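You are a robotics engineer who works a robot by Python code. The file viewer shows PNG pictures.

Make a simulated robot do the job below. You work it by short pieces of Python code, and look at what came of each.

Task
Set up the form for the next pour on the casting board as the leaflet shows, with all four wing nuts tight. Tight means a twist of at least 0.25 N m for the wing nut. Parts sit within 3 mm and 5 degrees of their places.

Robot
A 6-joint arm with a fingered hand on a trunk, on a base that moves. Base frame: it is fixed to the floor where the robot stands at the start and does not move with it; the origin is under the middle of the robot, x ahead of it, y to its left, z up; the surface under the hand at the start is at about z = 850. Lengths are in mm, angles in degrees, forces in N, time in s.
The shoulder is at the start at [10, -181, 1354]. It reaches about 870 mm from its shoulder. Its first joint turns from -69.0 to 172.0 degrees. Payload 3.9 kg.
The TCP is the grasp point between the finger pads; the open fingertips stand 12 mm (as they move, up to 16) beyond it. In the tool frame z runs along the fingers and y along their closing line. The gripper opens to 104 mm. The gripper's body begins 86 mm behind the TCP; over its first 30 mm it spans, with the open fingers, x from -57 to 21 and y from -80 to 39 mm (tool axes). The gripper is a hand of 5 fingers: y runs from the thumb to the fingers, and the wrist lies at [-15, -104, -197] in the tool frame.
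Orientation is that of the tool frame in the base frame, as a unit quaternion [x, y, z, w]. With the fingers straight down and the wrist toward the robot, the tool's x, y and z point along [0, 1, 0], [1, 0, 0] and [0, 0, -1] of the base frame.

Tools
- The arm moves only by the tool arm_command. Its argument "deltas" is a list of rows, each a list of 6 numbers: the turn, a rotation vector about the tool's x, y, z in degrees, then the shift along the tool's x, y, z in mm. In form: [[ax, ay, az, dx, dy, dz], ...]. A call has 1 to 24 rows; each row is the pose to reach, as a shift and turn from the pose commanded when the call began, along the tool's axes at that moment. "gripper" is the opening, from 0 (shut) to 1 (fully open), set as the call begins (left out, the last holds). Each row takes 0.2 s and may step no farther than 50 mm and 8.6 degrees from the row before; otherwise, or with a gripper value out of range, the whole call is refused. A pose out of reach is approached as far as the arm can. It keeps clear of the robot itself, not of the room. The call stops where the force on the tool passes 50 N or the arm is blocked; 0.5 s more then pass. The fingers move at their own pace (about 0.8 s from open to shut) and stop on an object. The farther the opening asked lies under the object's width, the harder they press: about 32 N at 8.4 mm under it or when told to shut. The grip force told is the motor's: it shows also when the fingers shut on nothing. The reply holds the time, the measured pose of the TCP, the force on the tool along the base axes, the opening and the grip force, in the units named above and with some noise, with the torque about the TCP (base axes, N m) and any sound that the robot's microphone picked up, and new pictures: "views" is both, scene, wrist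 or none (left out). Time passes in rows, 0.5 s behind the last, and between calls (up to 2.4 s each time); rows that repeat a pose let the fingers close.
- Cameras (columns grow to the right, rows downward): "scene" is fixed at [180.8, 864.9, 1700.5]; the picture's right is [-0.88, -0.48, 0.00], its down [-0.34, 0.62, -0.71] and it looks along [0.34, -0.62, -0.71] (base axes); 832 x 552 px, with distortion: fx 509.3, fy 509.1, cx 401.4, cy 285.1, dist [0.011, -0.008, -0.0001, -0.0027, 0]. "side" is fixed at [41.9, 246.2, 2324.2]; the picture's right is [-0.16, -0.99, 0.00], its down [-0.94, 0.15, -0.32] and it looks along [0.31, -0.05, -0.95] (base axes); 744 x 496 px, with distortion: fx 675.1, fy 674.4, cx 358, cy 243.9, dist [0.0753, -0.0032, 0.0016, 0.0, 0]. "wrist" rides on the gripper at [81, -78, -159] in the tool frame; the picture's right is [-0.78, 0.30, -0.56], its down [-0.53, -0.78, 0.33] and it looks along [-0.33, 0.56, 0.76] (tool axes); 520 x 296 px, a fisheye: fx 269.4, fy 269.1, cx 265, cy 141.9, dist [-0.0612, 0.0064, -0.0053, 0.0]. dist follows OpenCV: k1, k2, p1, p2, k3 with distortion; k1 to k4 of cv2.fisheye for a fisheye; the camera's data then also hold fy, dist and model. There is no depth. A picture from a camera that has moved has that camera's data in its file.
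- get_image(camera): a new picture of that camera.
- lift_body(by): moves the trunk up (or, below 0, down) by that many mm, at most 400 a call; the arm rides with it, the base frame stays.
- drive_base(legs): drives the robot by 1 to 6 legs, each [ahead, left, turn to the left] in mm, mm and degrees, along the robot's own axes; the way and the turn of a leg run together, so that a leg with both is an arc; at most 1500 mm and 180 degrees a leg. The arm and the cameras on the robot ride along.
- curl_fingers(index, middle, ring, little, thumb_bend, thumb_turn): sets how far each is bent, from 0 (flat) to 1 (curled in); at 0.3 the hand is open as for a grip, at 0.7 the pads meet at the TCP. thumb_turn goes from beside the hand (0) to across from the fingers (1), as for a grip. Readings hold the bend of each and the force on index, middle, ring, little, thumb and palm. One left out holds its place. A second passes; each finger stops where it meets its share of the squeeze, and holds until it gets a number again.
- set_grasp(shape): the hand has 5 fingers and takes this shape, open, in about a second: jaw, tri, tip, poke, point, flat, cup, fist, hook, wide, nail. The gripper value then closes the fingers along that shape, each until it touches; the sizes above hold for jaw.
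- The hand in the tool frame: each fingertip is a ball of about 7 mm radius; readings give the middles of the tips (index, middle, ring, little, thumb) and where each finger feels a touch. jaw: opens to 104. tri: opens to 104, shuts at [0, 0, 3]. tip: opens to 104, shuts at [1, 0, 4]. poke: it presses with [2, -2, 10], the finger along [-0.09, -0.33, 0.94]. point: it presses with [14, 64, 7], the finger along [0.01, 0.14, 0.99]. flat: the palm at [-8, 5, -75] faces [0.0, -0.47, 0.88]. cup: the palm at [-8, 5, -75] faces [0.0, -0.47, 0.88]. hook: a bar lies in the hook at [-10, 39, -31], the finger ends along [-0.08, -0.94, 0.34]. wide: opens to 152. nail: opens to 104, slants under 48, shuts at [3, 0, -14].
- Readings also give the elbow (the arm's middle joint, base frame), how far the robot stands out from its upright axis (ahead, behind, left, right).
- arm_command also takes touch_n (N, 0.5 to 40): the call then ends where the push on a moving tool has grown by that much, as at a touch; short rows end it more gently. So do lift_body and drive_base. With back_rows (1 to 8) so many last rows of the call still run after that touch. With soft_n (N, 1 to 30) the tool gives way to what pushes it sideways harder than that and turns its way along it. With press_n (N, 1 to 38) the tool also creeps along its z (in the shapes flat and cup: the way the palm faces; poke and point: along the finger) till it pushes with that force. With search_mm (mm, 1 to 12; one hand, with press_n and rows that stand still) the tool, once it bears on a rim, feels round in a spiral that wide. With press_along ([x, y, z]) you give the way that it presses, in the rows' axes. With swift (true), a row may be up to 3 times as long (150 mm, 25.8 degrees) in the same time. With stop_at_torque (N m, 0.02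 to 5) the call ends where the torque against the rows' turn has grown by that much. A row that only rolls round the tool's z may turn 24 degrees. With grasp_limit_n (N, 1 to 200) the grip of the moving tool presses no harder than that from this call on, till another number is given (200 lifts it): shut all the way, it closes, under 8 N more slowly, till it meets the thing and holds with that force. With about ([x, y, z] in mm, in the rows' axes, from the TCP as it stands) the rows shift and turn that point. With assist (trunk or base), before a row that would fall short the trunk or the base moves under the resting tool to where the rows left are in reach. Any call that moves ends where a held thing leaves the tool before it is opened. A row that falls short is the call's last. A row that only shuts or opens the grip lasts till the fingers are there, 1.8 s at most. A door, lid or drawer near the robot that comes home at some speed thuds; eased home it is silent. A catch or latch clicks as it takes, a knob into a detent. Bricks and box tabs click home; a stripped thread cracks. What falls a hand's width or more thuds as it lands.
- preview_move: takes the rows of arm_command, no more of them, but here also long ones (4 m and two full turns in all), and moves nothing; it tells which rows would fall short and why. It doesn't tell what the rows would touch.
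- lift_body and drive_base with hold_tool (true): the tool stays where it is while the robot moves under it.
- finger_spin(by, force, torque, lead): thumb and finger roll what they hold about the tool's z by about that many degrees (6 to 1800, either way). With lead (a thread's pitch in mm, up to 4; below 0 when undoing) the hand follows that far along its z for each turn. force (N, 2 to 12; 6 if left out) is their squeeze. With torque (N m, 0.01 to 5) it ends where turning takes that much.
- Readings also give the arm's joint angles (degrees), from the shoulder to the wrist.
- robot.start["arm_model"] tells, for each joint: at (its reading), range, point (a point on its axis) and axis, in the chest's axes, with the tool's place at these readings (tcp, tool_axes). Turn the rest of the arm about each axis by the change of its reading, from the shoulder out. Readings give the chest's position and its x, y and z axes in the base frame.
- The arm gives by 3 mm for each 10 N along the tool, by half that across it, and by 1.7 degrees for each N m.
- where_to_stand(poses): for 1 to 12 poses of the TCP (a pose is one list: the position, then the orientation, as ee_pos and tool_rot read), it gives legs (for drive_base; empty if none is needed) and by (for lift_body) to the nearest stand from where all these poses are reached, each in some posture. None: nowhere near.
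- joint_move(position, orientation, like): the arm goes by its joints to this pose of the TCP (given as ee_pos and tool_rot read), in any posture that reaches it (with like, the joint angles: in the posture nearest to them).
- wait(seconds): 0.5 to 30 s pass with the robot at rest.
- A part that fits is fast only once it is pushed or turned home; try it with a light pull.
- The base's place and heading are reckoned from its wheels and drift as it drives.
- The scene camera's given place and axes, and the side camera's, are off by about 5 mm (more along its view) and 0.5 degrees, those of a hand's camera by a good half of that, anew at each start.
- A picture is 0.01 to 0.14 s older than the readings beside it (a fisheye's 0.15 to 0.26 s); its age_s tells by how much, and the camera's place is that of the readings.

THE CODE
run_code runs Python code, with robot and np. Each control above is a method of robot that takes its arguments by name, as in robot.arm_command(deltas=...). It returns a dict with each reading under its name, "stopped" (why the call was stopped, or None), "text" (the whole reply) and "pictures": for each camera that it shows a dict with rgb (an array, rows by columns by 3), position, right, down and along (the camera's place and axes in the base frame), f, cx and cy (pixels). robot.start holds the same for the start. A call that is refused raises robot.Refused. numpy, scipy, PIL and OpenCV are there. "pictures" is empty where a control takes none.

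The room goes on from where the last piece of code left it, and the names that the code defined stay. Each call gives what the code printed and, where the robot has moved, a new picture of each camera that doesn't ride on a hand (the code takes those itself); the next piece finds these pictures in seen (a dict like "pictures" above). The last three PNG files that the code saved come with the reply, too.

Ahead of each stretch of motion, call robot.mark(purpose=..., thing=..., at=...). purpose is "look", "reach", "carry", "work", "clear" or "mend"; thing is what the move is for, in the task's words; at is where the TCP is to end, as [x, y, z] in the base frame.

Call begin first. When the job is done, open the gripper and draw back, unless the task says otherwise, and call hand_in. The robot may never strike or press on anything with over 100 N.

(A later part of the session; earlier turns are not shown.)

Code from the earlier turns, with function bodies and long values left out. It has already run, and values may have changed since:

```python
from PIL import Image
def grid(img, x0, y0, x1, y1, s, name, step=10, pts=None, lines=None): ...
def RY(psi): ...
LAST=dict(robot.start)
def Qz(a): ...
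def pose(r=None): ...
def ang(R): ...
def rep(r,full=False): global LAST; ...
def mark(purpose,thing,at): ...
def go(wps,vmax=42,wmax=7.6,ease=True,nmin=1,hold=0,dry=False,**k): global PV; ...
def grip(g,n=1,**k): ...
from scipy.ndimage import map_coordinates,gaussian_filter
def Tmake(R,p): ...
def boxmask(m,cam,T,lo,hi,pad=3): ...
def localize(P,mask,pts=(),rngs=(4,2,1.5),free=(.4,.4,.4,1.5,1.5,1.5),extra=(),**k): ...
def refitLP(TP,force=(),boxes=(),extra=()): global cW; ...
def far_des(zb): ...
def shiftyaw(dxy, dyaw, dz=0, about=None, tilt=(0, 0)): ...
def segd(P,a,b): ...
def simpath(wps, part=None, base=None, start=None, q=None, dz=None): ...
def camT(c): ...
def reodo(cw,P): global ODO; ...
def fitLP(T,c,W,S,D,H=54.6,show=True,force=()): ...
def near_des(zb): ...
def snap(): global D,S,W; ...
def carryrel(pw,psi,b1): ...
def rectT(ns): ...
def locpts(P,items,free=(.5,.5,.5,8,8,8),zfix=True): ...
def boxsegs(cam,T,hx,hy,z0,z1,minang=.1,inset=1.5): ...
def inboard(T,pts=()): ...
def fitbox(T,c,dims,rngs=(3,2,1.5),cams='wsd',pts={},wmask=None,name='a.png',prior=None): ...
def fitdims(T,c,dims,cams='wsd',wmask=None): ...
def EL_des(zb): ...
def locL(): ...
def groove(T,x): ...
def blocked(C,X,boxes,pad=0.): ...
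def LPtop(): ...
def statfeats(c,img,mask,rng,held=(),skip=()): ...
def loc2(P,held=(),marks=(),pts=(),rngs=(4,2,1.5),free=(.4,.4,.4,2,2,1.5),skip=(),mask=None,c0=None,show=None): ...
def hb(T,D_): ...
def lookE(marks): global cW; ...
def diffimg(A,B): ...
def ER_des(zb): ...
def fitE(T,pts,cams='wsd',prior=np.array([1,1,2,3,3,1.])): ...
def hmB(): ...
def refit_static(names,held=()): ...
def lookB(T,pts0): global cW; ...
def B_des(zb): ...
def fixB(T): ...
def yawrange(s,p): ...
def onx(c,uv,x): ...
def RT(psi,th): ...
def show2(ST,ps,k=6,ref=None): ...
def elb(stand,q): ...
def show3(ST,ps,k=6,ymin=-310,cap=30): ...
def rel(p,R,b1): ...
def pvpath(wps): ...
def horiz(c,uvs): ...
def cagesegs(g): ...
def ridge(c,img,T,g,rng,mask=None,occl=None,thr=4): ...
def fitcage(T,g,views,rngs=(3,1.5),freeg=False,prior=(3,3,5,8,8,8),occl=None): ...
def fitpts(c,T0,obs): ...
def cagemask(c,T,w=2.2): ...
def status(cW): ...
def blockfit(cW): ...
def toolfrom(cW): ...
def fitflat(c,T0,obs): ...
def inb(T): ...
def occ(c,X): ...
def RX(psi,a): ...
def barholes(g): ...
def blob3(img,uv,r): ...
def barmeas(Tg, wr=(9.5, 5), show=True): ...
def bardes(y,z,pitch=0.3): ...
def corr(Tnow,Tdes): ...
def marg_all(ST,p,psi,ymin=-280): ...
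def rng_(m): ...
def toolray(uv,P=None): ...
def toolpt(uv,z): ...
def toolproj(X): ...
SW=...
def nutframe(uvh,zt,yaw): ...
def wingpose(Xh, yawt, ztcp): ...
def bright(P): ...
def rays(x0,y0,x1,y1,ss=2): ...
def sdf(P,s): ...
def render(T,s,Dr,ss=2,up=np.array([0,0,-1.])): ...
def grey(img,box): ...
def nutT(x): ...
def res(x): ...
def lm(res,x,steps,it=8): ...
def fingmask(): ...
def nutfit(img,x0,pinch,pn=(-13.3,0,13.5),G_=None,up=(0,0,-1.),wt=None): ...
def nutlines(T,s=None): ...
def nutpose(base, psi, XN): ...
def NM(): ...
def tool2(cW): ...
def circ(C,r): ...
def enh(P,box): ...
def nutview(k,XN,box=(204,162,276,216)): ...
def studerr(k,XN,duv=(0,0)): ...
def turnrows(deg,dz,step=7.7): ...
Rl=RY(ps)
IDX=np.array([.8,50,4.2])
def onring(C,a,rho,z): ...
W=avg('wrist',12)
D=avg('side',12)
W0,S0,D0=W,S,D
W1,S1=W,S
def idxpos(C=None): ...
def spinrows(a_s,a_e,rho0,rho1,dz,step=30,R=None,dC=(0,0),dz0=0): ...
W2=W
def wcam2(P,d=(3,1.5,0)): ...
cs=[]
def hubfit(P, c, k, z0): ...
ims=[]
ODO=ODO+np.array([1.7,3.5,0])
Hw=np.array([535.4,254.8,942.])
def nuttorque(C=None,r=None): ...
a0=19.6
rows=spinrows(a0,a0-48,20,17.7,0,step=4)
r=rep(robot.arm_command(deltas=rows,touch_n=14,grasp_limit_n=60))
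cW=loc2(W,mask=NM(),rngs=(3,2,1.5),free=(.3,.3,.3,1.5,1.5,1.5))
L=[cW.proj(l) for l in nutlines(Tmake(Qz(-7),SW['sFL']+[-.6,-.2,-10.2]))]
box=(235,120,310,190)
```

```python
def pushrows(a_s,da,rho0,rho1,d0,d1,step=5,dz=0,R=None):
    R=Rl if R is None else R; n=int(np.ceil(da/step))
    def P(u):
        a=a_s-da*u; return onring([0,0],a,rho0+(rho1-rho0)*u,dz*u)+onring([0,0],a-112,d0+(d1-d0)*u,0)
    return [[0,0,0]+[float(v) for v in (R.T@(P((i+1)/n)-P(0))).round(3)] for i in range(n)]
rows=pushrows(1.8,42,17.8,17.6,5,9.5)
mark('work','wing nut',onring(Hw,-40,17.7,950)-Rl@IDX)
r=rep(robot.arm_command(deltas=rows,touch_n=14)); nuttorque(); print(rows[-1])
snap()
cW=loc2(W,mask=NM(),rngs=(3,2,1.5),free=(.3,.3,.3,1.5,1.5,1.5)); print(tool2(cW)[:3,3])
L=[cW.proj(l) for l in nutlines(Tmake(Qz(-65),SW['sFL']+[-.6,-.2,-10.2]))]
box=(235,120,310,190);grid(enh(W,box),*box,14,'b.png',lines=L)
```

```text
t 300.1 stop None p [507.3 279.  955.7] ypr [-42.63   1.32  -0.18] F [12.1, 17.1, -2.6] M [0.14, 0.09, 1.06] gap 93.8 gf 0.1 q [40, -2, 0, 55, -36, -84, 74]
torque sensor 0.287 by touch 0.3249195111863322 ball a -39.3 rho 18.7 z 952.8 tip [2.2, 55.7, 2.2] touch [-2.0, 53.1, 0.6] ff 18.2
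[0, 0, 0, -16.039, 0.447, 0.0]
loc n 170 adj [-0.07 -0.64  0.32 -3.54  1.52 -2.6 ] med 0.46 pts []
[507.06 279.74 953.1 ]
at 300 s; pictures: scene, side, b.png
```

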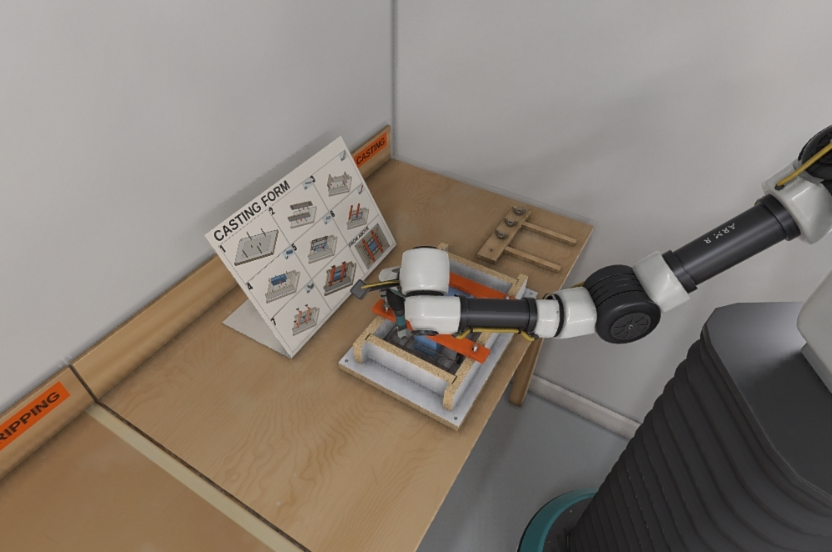

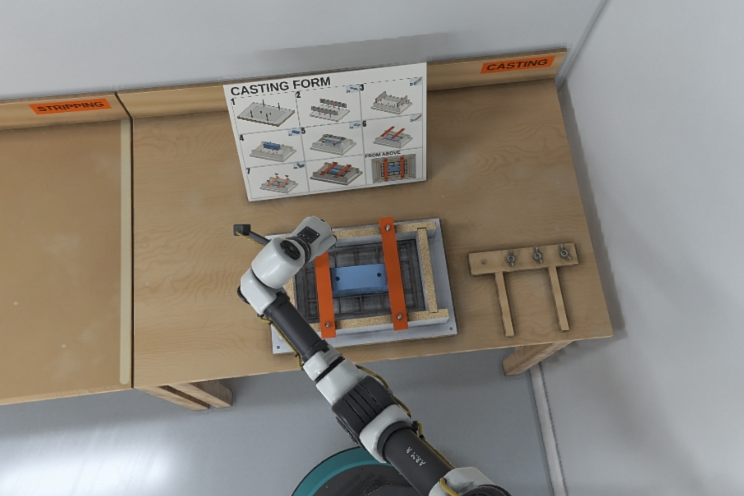

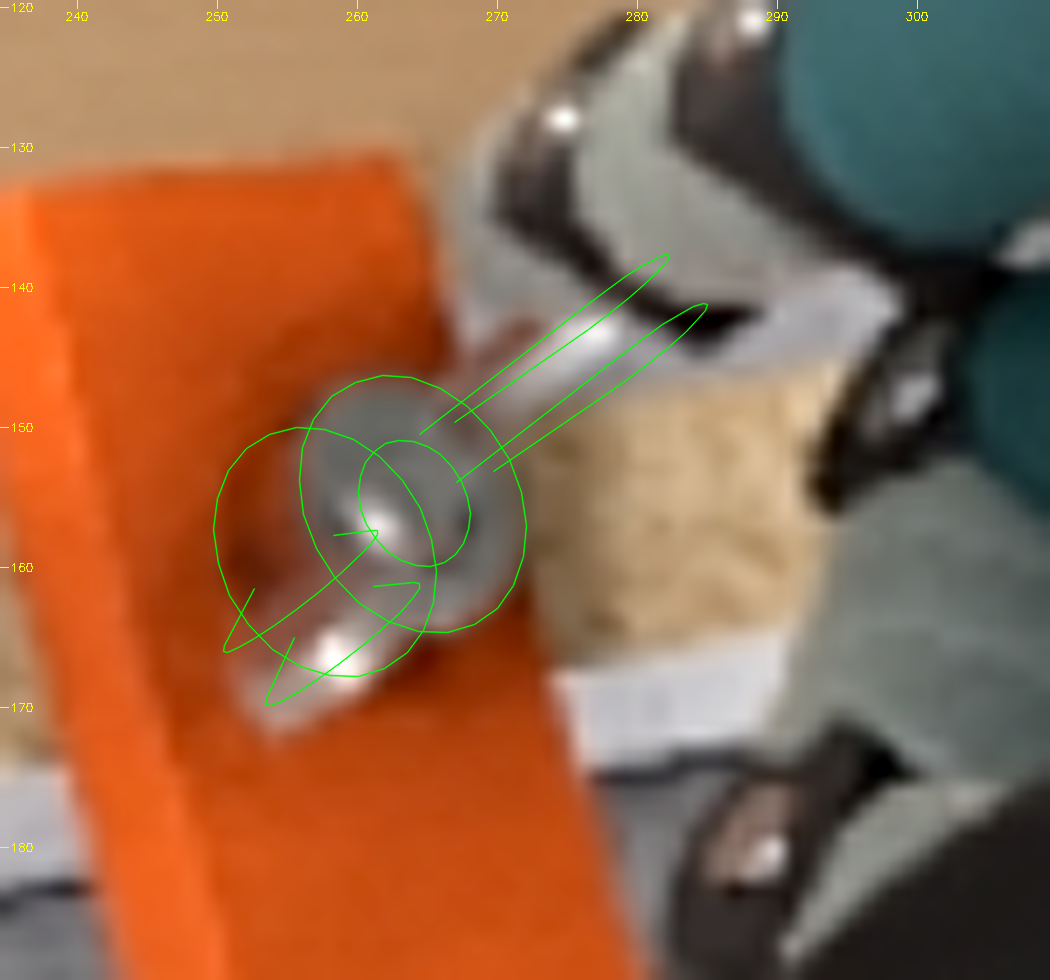

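```python
rows=pushrows(-33,16,18.7,17.0,9.5,11.5,step=4)
mark('work','wing nut',onring(Hw,-55,17.7,950)-Rl@IDX)
r=rep(robot.arm_command(deltas=rows+rows[-1:]*2,touch_n=10)); nuttorque(); print(rows[-1]); print(r['text'][:330])
snap()
cW=loc2(W,mask=NM(),rngs=(3,2,1.5),free=(.3,.3,.3,1.5,1.5,1.5)); print(tool2(cW)[:3,3])
L=[cW.proj(l) for l in nutlines(Tmake(Qz(-75),SW['sFL']+[-.6,-.2,-10.2]))]
box=(235,120,310,190);grid(enh(W,box),*box,14,'b.png',lines=L)
```

```text
t 301.6 stop None p [493.  271.  955.1] ypr [-44.84   0.27   0.24] F [0.3, 0.4, -0.3] M [0.01, 0.0, 0.0] gap 93.1 gf 0.1 q [39, -3, 0, 57, -38, -86, 76]
torque sensor -0.022 by touch None ball a -120.5 rho 19.2 z 948.0 tip [-0.2, 46.3, 6.8] touch None ff 0.0
[0, 0, 0, -6.054, -4.724, 0.0]
t: 301.6
ee_pos: [497.9, 274.3, 955.1]
tool_rot: [0.921, 0.389, -0.001, -0.003]
wrist_force: [0.3, 0.4, -0.3]
mean force: [0.16, -0.21, -0.1]
moment: [0.01, 0.0, 0.0]
finger_gap: 93.1
grasp_force: 0.1
shape: tip
bend: [0.36, 0.93, 0.95, 0.97, 0.35, 0.98]
finger forces: [0.0, 0.0, 0.1, 0.0, 0.0, 0.0]
fingertips: [[-0.2, 46.3, 6.8
loc n 200 adj [-0.12 -0.33  0.13 -2.14  0.63 -1.69] med 0.51 pts []
[492.14 269.47 952.33]
at 302 s; pictures: scene, side, b.png
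```

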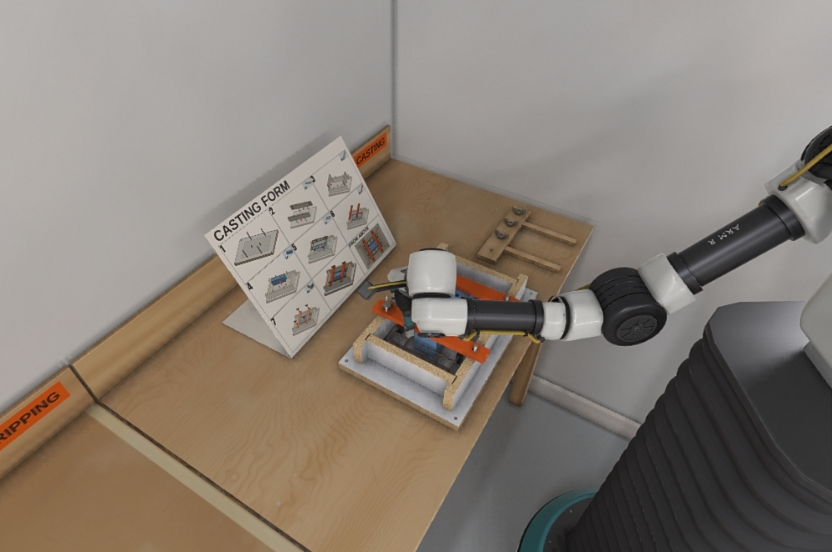

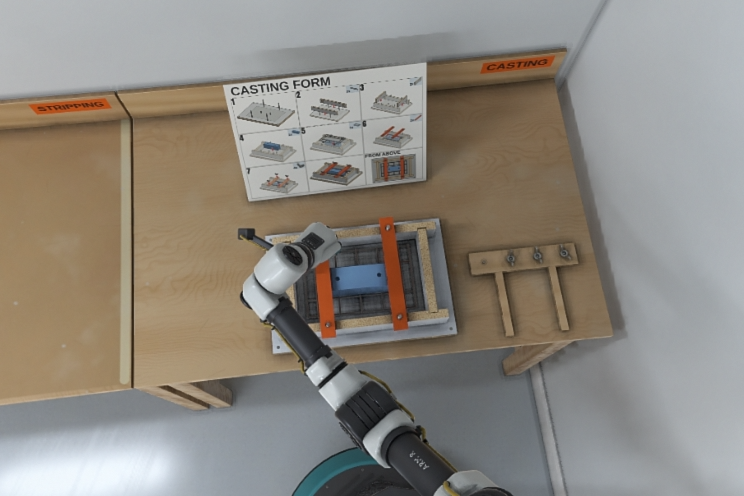

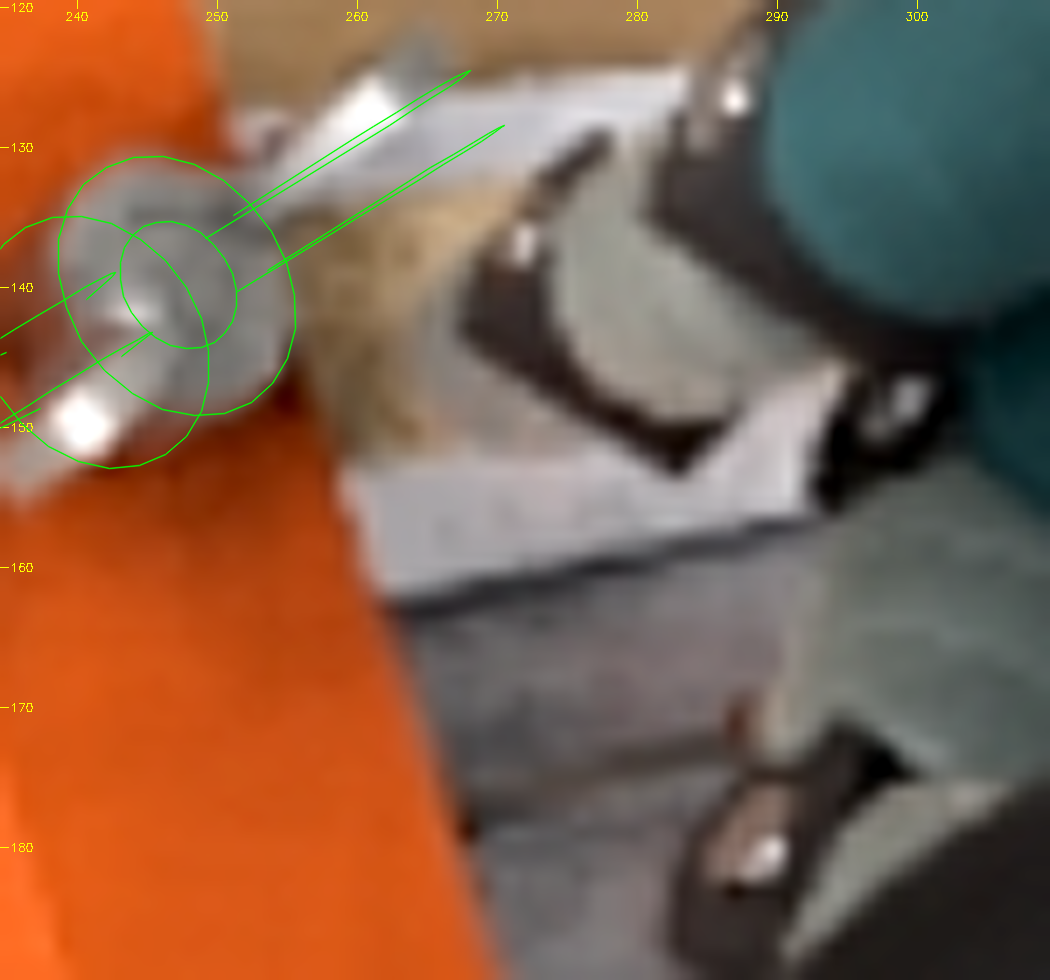

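```python
def wingyaw(P,c,k,y0,box=None,sc=12,dz=-10.2,dxy=(-.6,-.2),fn='a.png'):
    C=SW[k]+[dxy[0],dxy[1],dz]; u=c.proj(C+[0,0,10]); box=box or (int(u[0]-30),int(u[1]-30),int(u[0]+30),int(u[1]+30))
    grid(enh(P,box),*box,sc,fn,lines=[c.proj(l) for l in nutlines(Tmake(Qz(y0),C))])
wingyaw(W,cW,'sFL',-59)
for psi in (-14,-45,-55,-65):
    print(psi); go([((493,271,972),RY(-45)),((535.4,254.8,978),RY(-14)),((535.4,254.8,948.6),RY(-14)),((535.4,254.8,948.6),RY(psi))],dry=True)
```

```text
-14
7 every row is in reach
fingertips at the last pose, as now bent (base frame): [[586.0, 246.0, 943.0], [536.0, 251.0, 996.0], [529.0, 235.0, 1004.0], [525.0, 223.0, 1011.0], [490.0, 269.0, 946.0]]
-45
11 every row is in reach
fingertips at the last pose, as now bent (base frame): [[575.0, 225.0, 943.0], [533.0, 254.0, 996.0], [519.0, 244.0, 1004.0], [510.0, 237.0, 1011.0], [504.0, 294.0, 946.0]]
-55
12 every row is in reach
fingertips at the last pose, as now bent (base frame): [[569.0, 220.0, 943.0], [533.0, 256.0, 996.0], [517.0, 249.0, 1004.0], [507.0, 242.0, 1011.0], [511.0, 300.0, 946.0]]
-65
14 every row is in reach
fingertips at the last pose, as now bent (base frame): [[562.0, 216.0, 943.0], [533.0, 258.0, 996.0], [516.0, 253.0, 1004.0], [505.0, 249.0, 1011.0], [519.0, 305.0, 946.0]]
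at 302 s; pictures: scene, side, a.png
```

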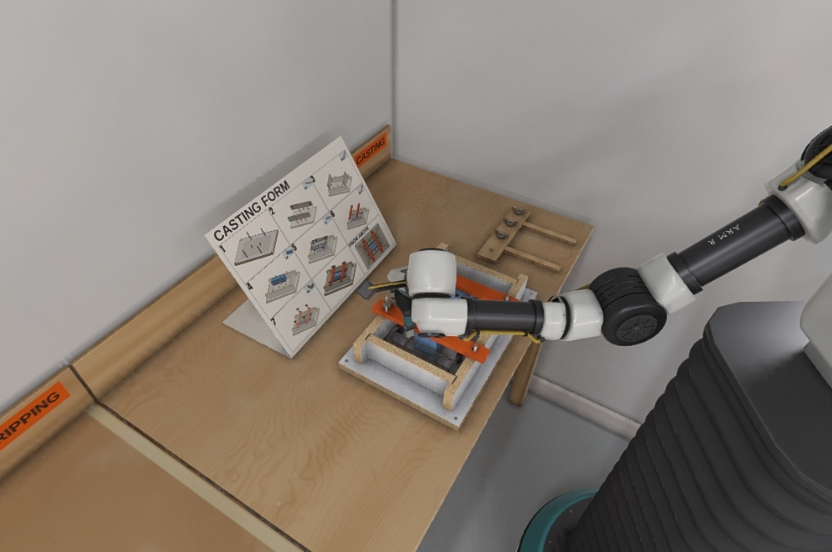

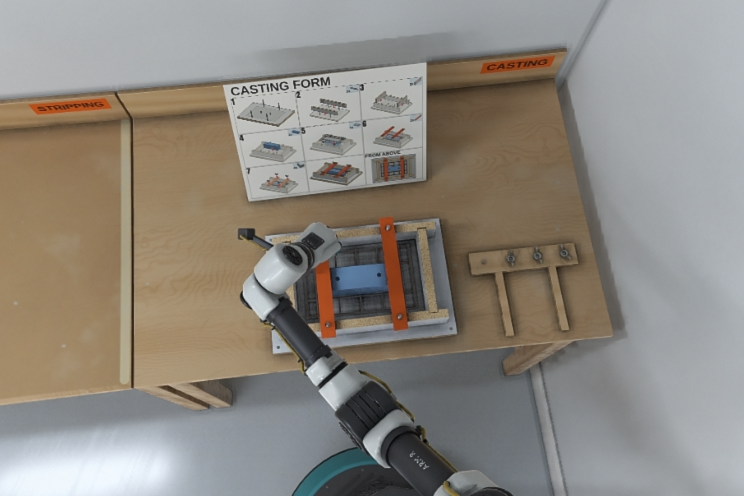

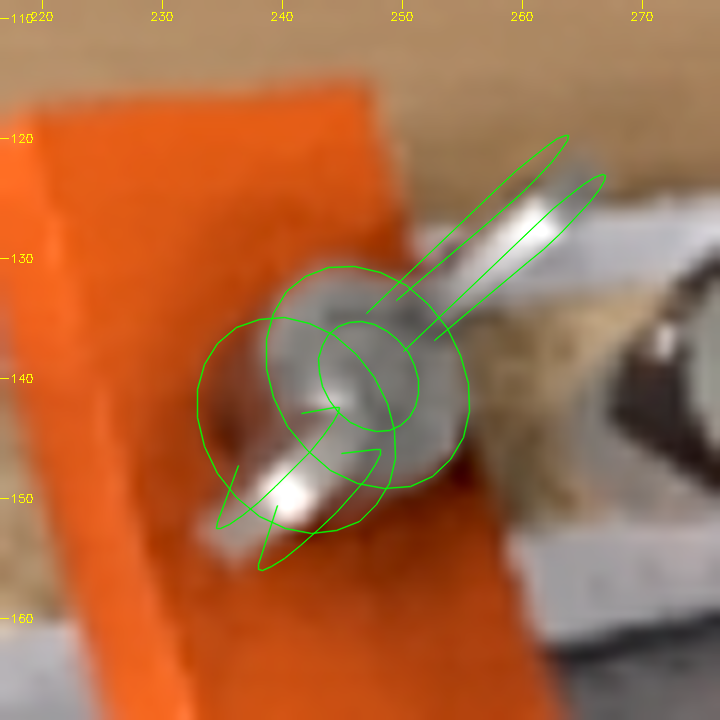

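```python
tgt=np.array([535.4,254.8,975.])
mark('reach','wing nut',[535.4,254.8,948.6])
go([((494,271,970),RY(-44)),((512,265,980),RY(-30)),(tgt,RY(-14))],vmax=16,gripper=28/104,hold=1)
print(LAST['fingertips'],LAST['finger forces'])
snap(); cW=loc2(W,mask=NM(),rngs=(3,2,1.5),free=(.3,.3,.3,1.5,1.5,1.5)); Tt=tool2(cW); print(Tt[:3,3],ang(Tt[:3,:3]))
u=cW.proj(SW['sFL']); box=(int(u[0]-35),int(u[1]-45),int(u[0]+55),int(u[1]+35)); wingyaw(W,cW,'sFL',-59,box)
```

```text
t 303.5 stop None p [535.6 253.5 975. ] ypr [-14.03   0.05  -0.25] F [0.1, 0.3, 0.4] M [0.02, 0.03, 0.03] gap 26.9 gf 0.0 q [38, 4, 0, 65, -21, -75, 42]
[[0.2, 20.7, 3.8], [-7.9, -4.1, -47.8], [-25.3, -7.1, -55.0], [-37.6, -7.8, -61.9], [-0.2, -20.7, 3.5]] [0.0, 0.1, 0.1, 0.0, 0.1, 0.0]
loc n 157 adj [-0.06 -0.13  0.16 -2.38  0.81 -1.66] med 0.48 pts []
[535.91 253.19 971.29] [-13.95  -0.05  -0.09]
at 304 s; pictures: scene, side, a.png
```

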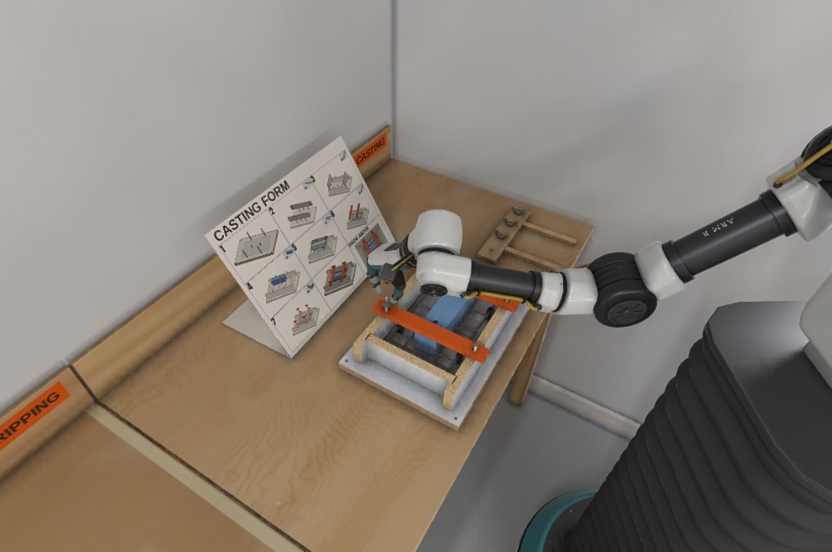

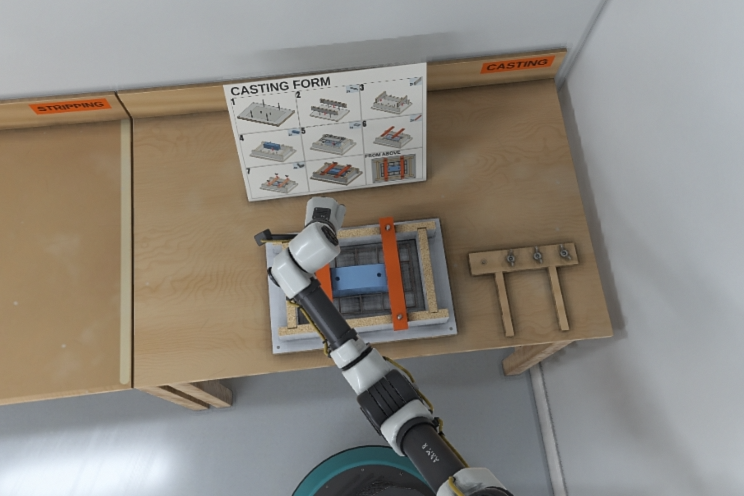

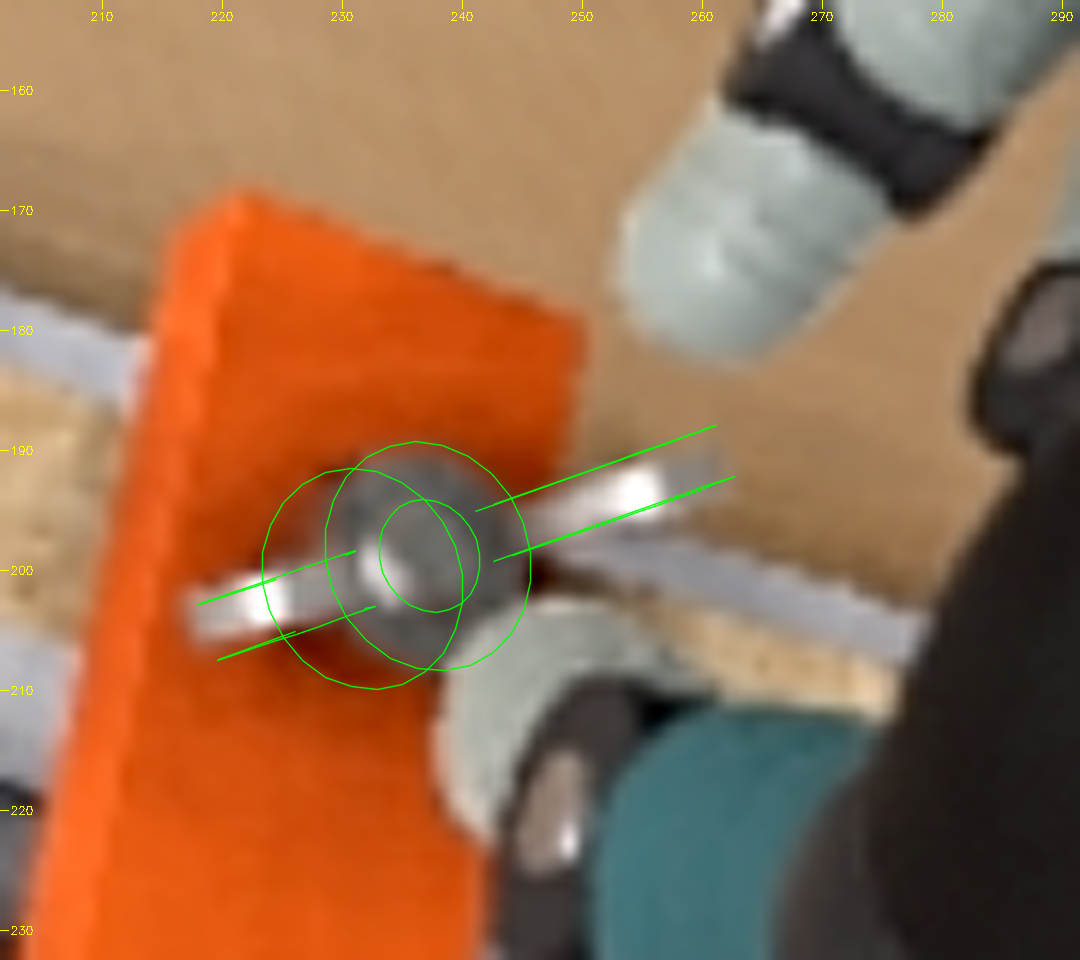

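```python
def relrows(dw,n,rot=None):
    p,R=pose(); d=R.T@np.array(dw,float); return [[0,0,0]+[float(v) for v in (d*(i+1)/n).round(3)] for i in range(n)]
p,R=pose(); d=np.array([535.4,254.8,945.3])-Tt[:3,3]
rows=[[0,0,0]+[float(v) for v in (R.T@np.array([d[0]*min(1,2*u),d[1]*min(1,2*u),d[2]*u])).round(3)] for u in (.2,.4,.6,.8,.93,1)]
r=rep(robot.arm_command(deltas=rows,touch_n=3)); print(r['finger forces'])
snap(); cW=loc2(W,mask=NM(),rngs=(3,2,1.5),free=(.3,.3,.3,1.5,1.5,1.5)); Tt=tool2(cW); print(Tt[:3,3],ang(Tt[:3,:3]))
u=cW.proj(SW['sFL']); box=(int(u[0]-40),int(u[1]-40),int(u[0]+50),int(u[1]+40)); wingyaw(W,cW,'sFL',-63,box)
```

```text
t 305.1 stop None p [536.7 254.6 950.8] ypr [-14.03   0.05  -0.25] F [-0.4, 0.1, -1.1] M [-0.01, -0.02, 0.01] gap 28.0 gf 0.1 q [37, 4, 0, 61, -22, -70, 44]
[0.0, 0.1, 0.1, 0.1, 0.0, 0.0]
loc n 176 adj [-0.09 -0.05  0.4   0.03  0.9  -3.71] med 0.35 pts []
[536.83 255.35 947.06] [-13.89  -0.09   0.06]
at 305 s; pictures: scene, side, a.png
```

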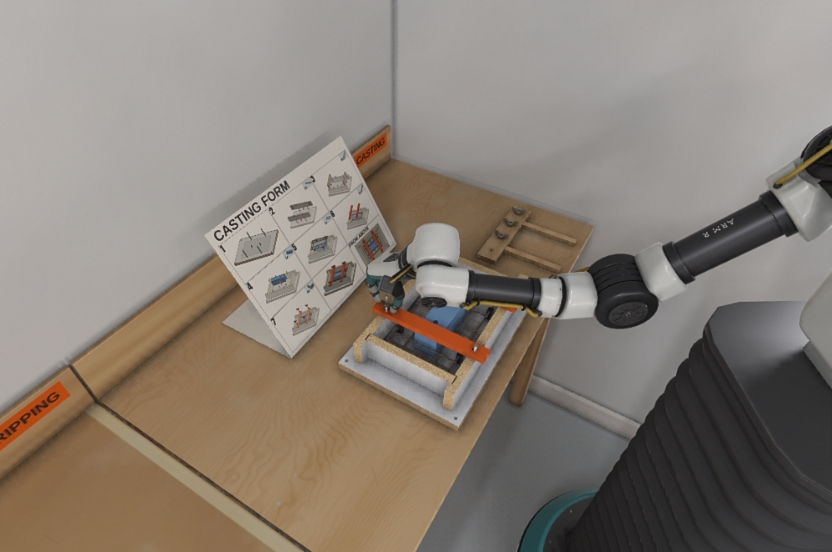

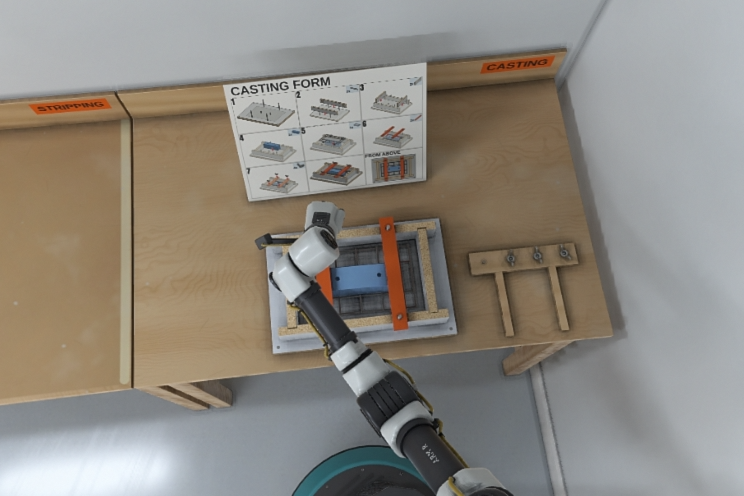

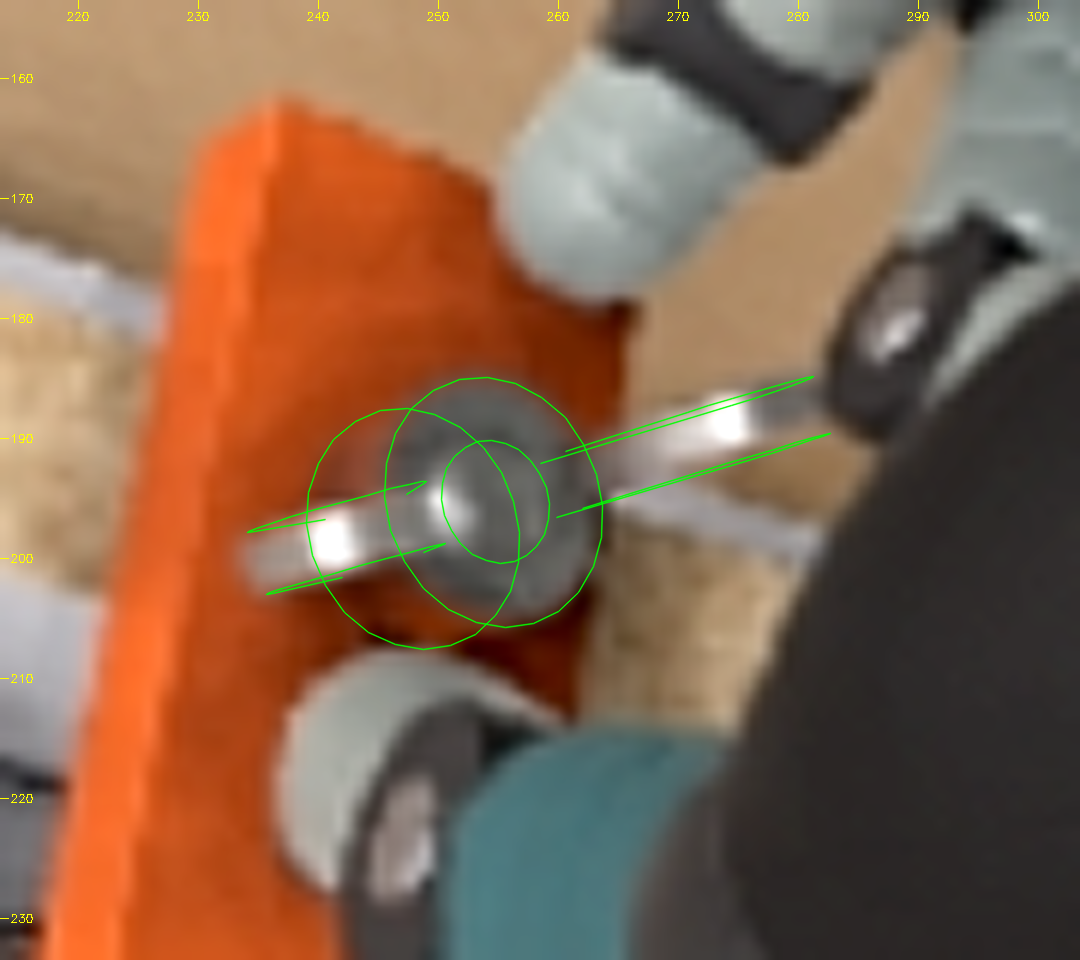

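```python
r=rep(robot.arm_command(deltas=relrows([-1.4,-.5,-2.6],1),touch_n=3))
r=grip(0,3,grasp_limit_n=24); print(r.get('touch'))
snap(); cW=loc2(W,mask=NM(),rngs=(3,2,1.5),free=(.3,.3,.3,1.5,1.5,1.5)); Tt=tool2(cW); print(Tt[:3,3],ang(Tt[:3,:3]))
wingyaw(W,cW,'sFL',-63,box)
```

```text
t 305.6 stop None p [535.9 255.7 947.2] ypr [-14.03   0.05  -0.25] F [-0.5, 0.0, 1.0] M [0.01, 0.0, 0.04] gap 28.0 gf 0.0 q [37, 4, 0, 61, -22, -70, 45]
t 307.8 stop None p [536.8 254.1 952.5] ypr [-13.96  -0.13  -0.39] F [1.0, 0.5, 6.9] M [-0.01, 0.02, 0.05] gap 6.9 gf 23.9 q [37, 4, 0, 61, -22, -71, 44]
[[2.0, 4.6, 1.8], [-7.4, -3.1, -55.7], [-25.2, -6.9, -63.7], [-35.4, -5.8, -68.1], [-2.2, -5.7, 1.2]] [26.6, 0.1, 0.1, 0.0, 28.1, 0.0]
[[-0.6, 5.7, 9.0], None, None, None, [0.1, -7.6, 9.7]]
loc n 175 adj [-0.03 -0.01  0.26 -1.48  0.16 -2.79] med 0.38 pts []
[536.51 254.63 949.01] [-13.73  -0.21  -0.16]
at 308 s; pictures: scene, side, a.png
```

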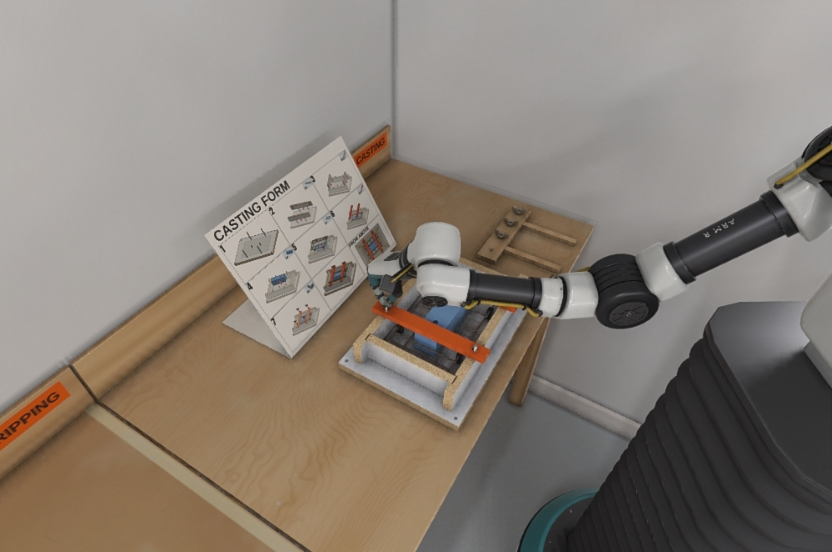

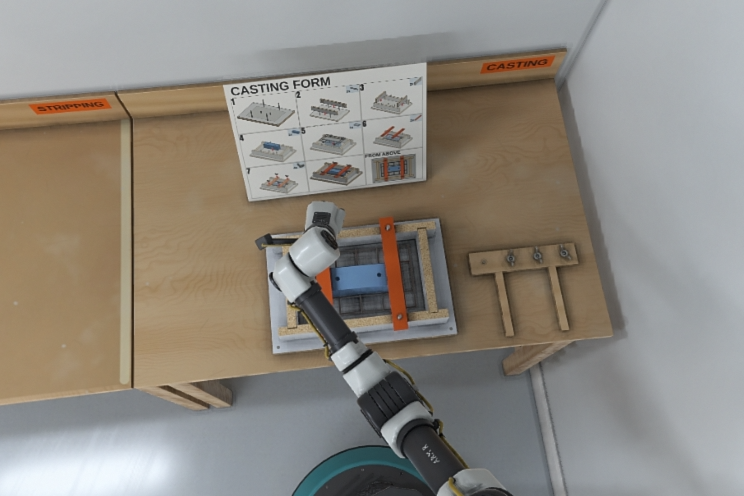

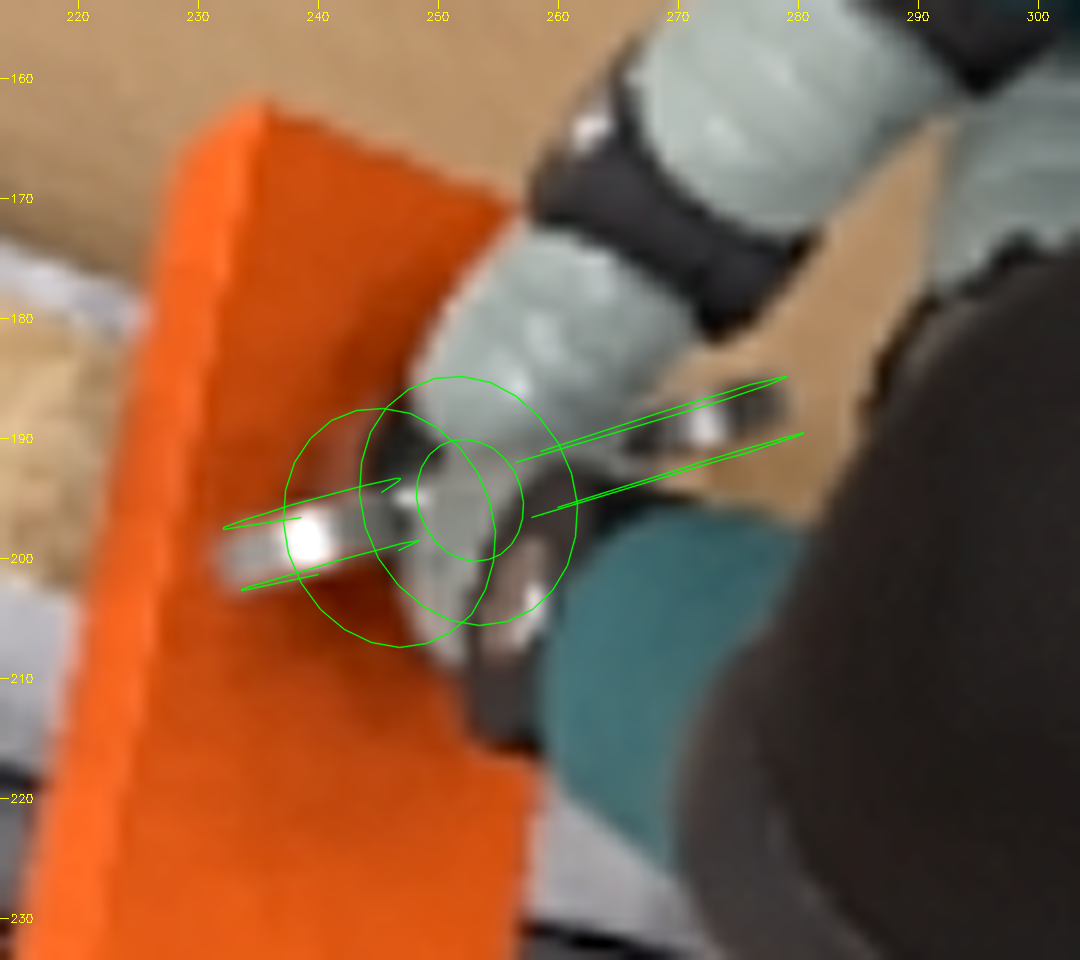

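```python
mark('mend','wing nut',[535.4,254.8,954])
p,R=pose(); d=R.T@np.array([-.8,0,6.5])
rows=[[0,0,2]+[float(v) for v in d],[0,0,5]+[float(v) for v in d],[0,0,6]+[float(v) for v in d]]
r=rep(robot.arm_command(deltas=rows,gripper=16.5/104,grasp_limit_n=60)); print(r['fingertips'],r['finger forces'],r.get('touch'))
snap(); cW=loc2(W,mask=NM(),rngs=(3,2,1.5),free=(.3,.3,.3,1.5,1.5,1.5)); Tt=tool2(cW); print(Tt[:3,3],ang(Tt[:3,:3]))
wingyaw(W,cW,'sFL',-63,box)
```

```text
t 308.9 stop None p [535.4 254.5 954.3] ypr [-20.01  -0.19  -0.13] F [-0.2, -0.4, -0.3] M [0.01, -0.02, -0.01] gap 17.7 gf 0.0 q [38, 3, 0, 60, -26, -73, 50]
[[0.0, 16.5, 4.5], [-9.1, -3.5, -48.1], [-25.4, -7.3, -55.0], [-37.3, -6.3, -63.2], [-0.7, -17.4, 3.0]] [0.0, 0.1, 0.0, 0.0, 0.0, 0.0] None
loc n 194 adj [-0.17 -0.13  0.34 -2.03  0.67 -2.63] med 0.45 pts []
[535.17 254.65 950.59] [-19.62  -0.17  -0.11]
at 309 s; pictures: scene, side, a.png
```

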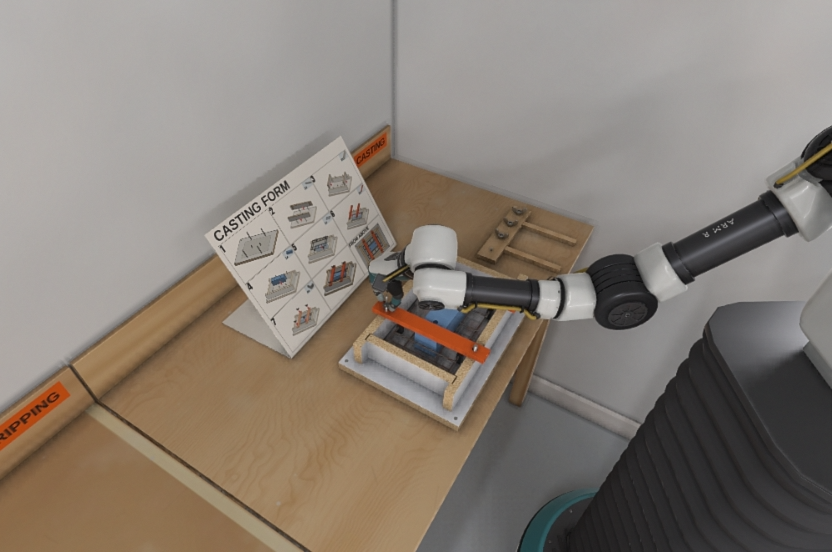

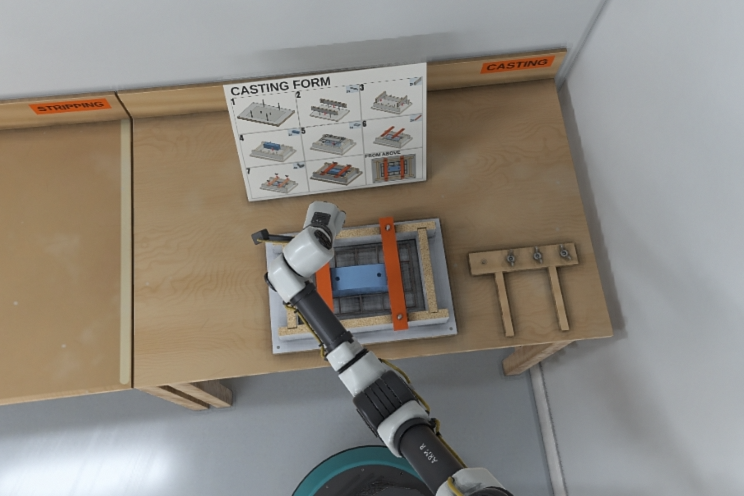

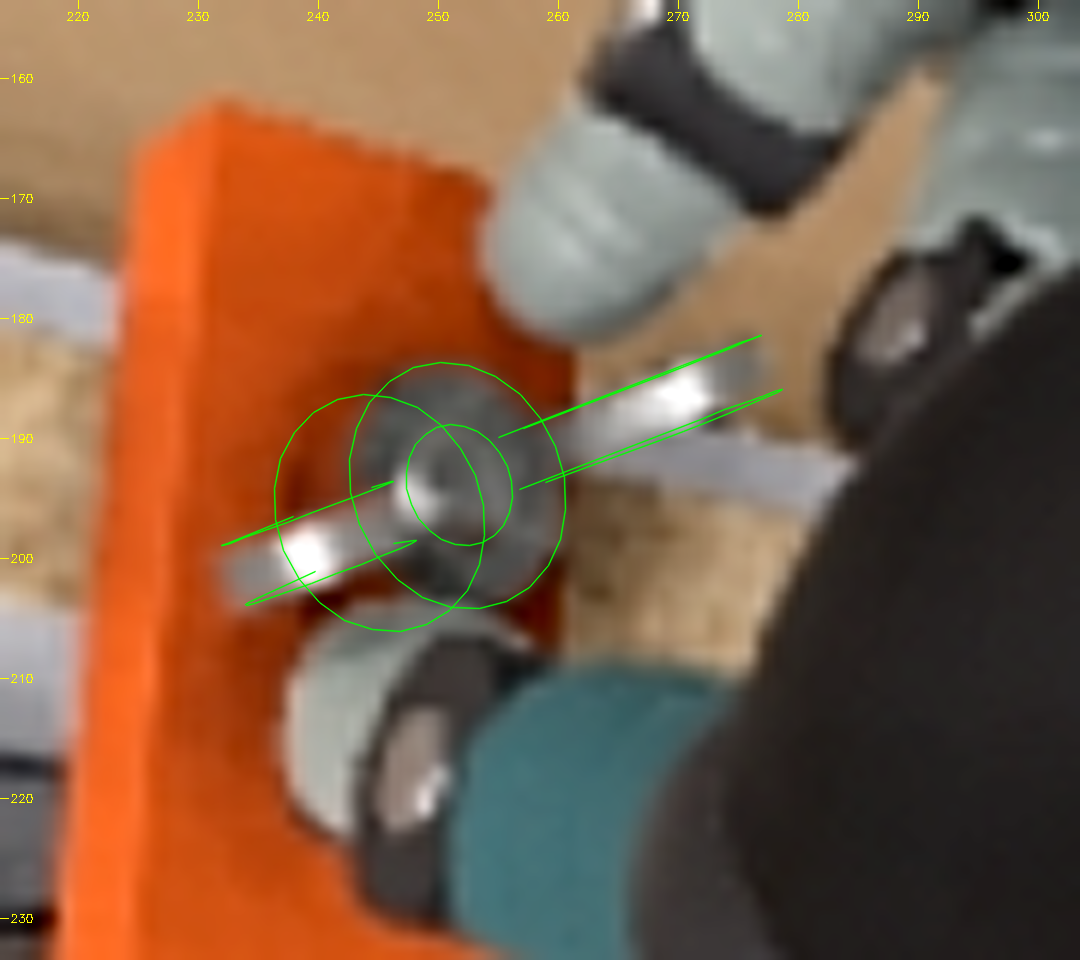

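```python
mark('work','wing nut',[535.4,254.8,954])
rows=[[0,0,float(a),0,0,0] for a in np.arange(3,45.1,3)]
r=rep(robot.arm_command(deltas=rows,stop_at_torque=.37)); print(r['fingertips'],r['finger forces'],r.get('touch')); nuttorque()
snap(); cW=loc2(W,mask=NM(),rngs=(3,2,1.5),free=(.3,.3,.3,1.5,1.5,1.5)); Tt=tool2(cW); print(Tt[:3,3],ang(Tt[:3,:3]))
wingyaw(W,cW,'sFL',-80,box)
```

```text
t 314.1 stop None p [539.  254.8 953. ] ypr [-64.62  -0.17  -0.27] F [8.1, -2.7, -0.6] M [0.11, -0.04, 0.34] gap 13.0 gf 0.5 q [60, 0, 0, 18, -38, -82, 101]
[[2.1, 14.4, 4.5], [-7.7, -3.7, -48.7], [-24.9, -7.3, -55.5], [-35.4, -7.5, -63.6], [-8.6, -8.7, 0.2]] [14.8, 0.0, 0.1, 0.0, 10.7, 0.1] [[-2.0, 13.3, 3.7], None, None, None, [-3.0, -14.3, -1.4]]
torque sensor 0.331 by touch 0.08437728283751898 ball a -46.2 rho 16.9 z 948.6 tip [2.1, 14.4, 4.5] touch [-2.0, 13.3, 3.7] ff 14.8
loc n 129 adj [-0.48 -0.21  0.33 -3.5  -0.15 -1.62] med 0.22 pts []
[539.18 253.52 950.78] [-64.24  -0.25  -0.27]
at 314 s; pictures: scene, side, a.png
```

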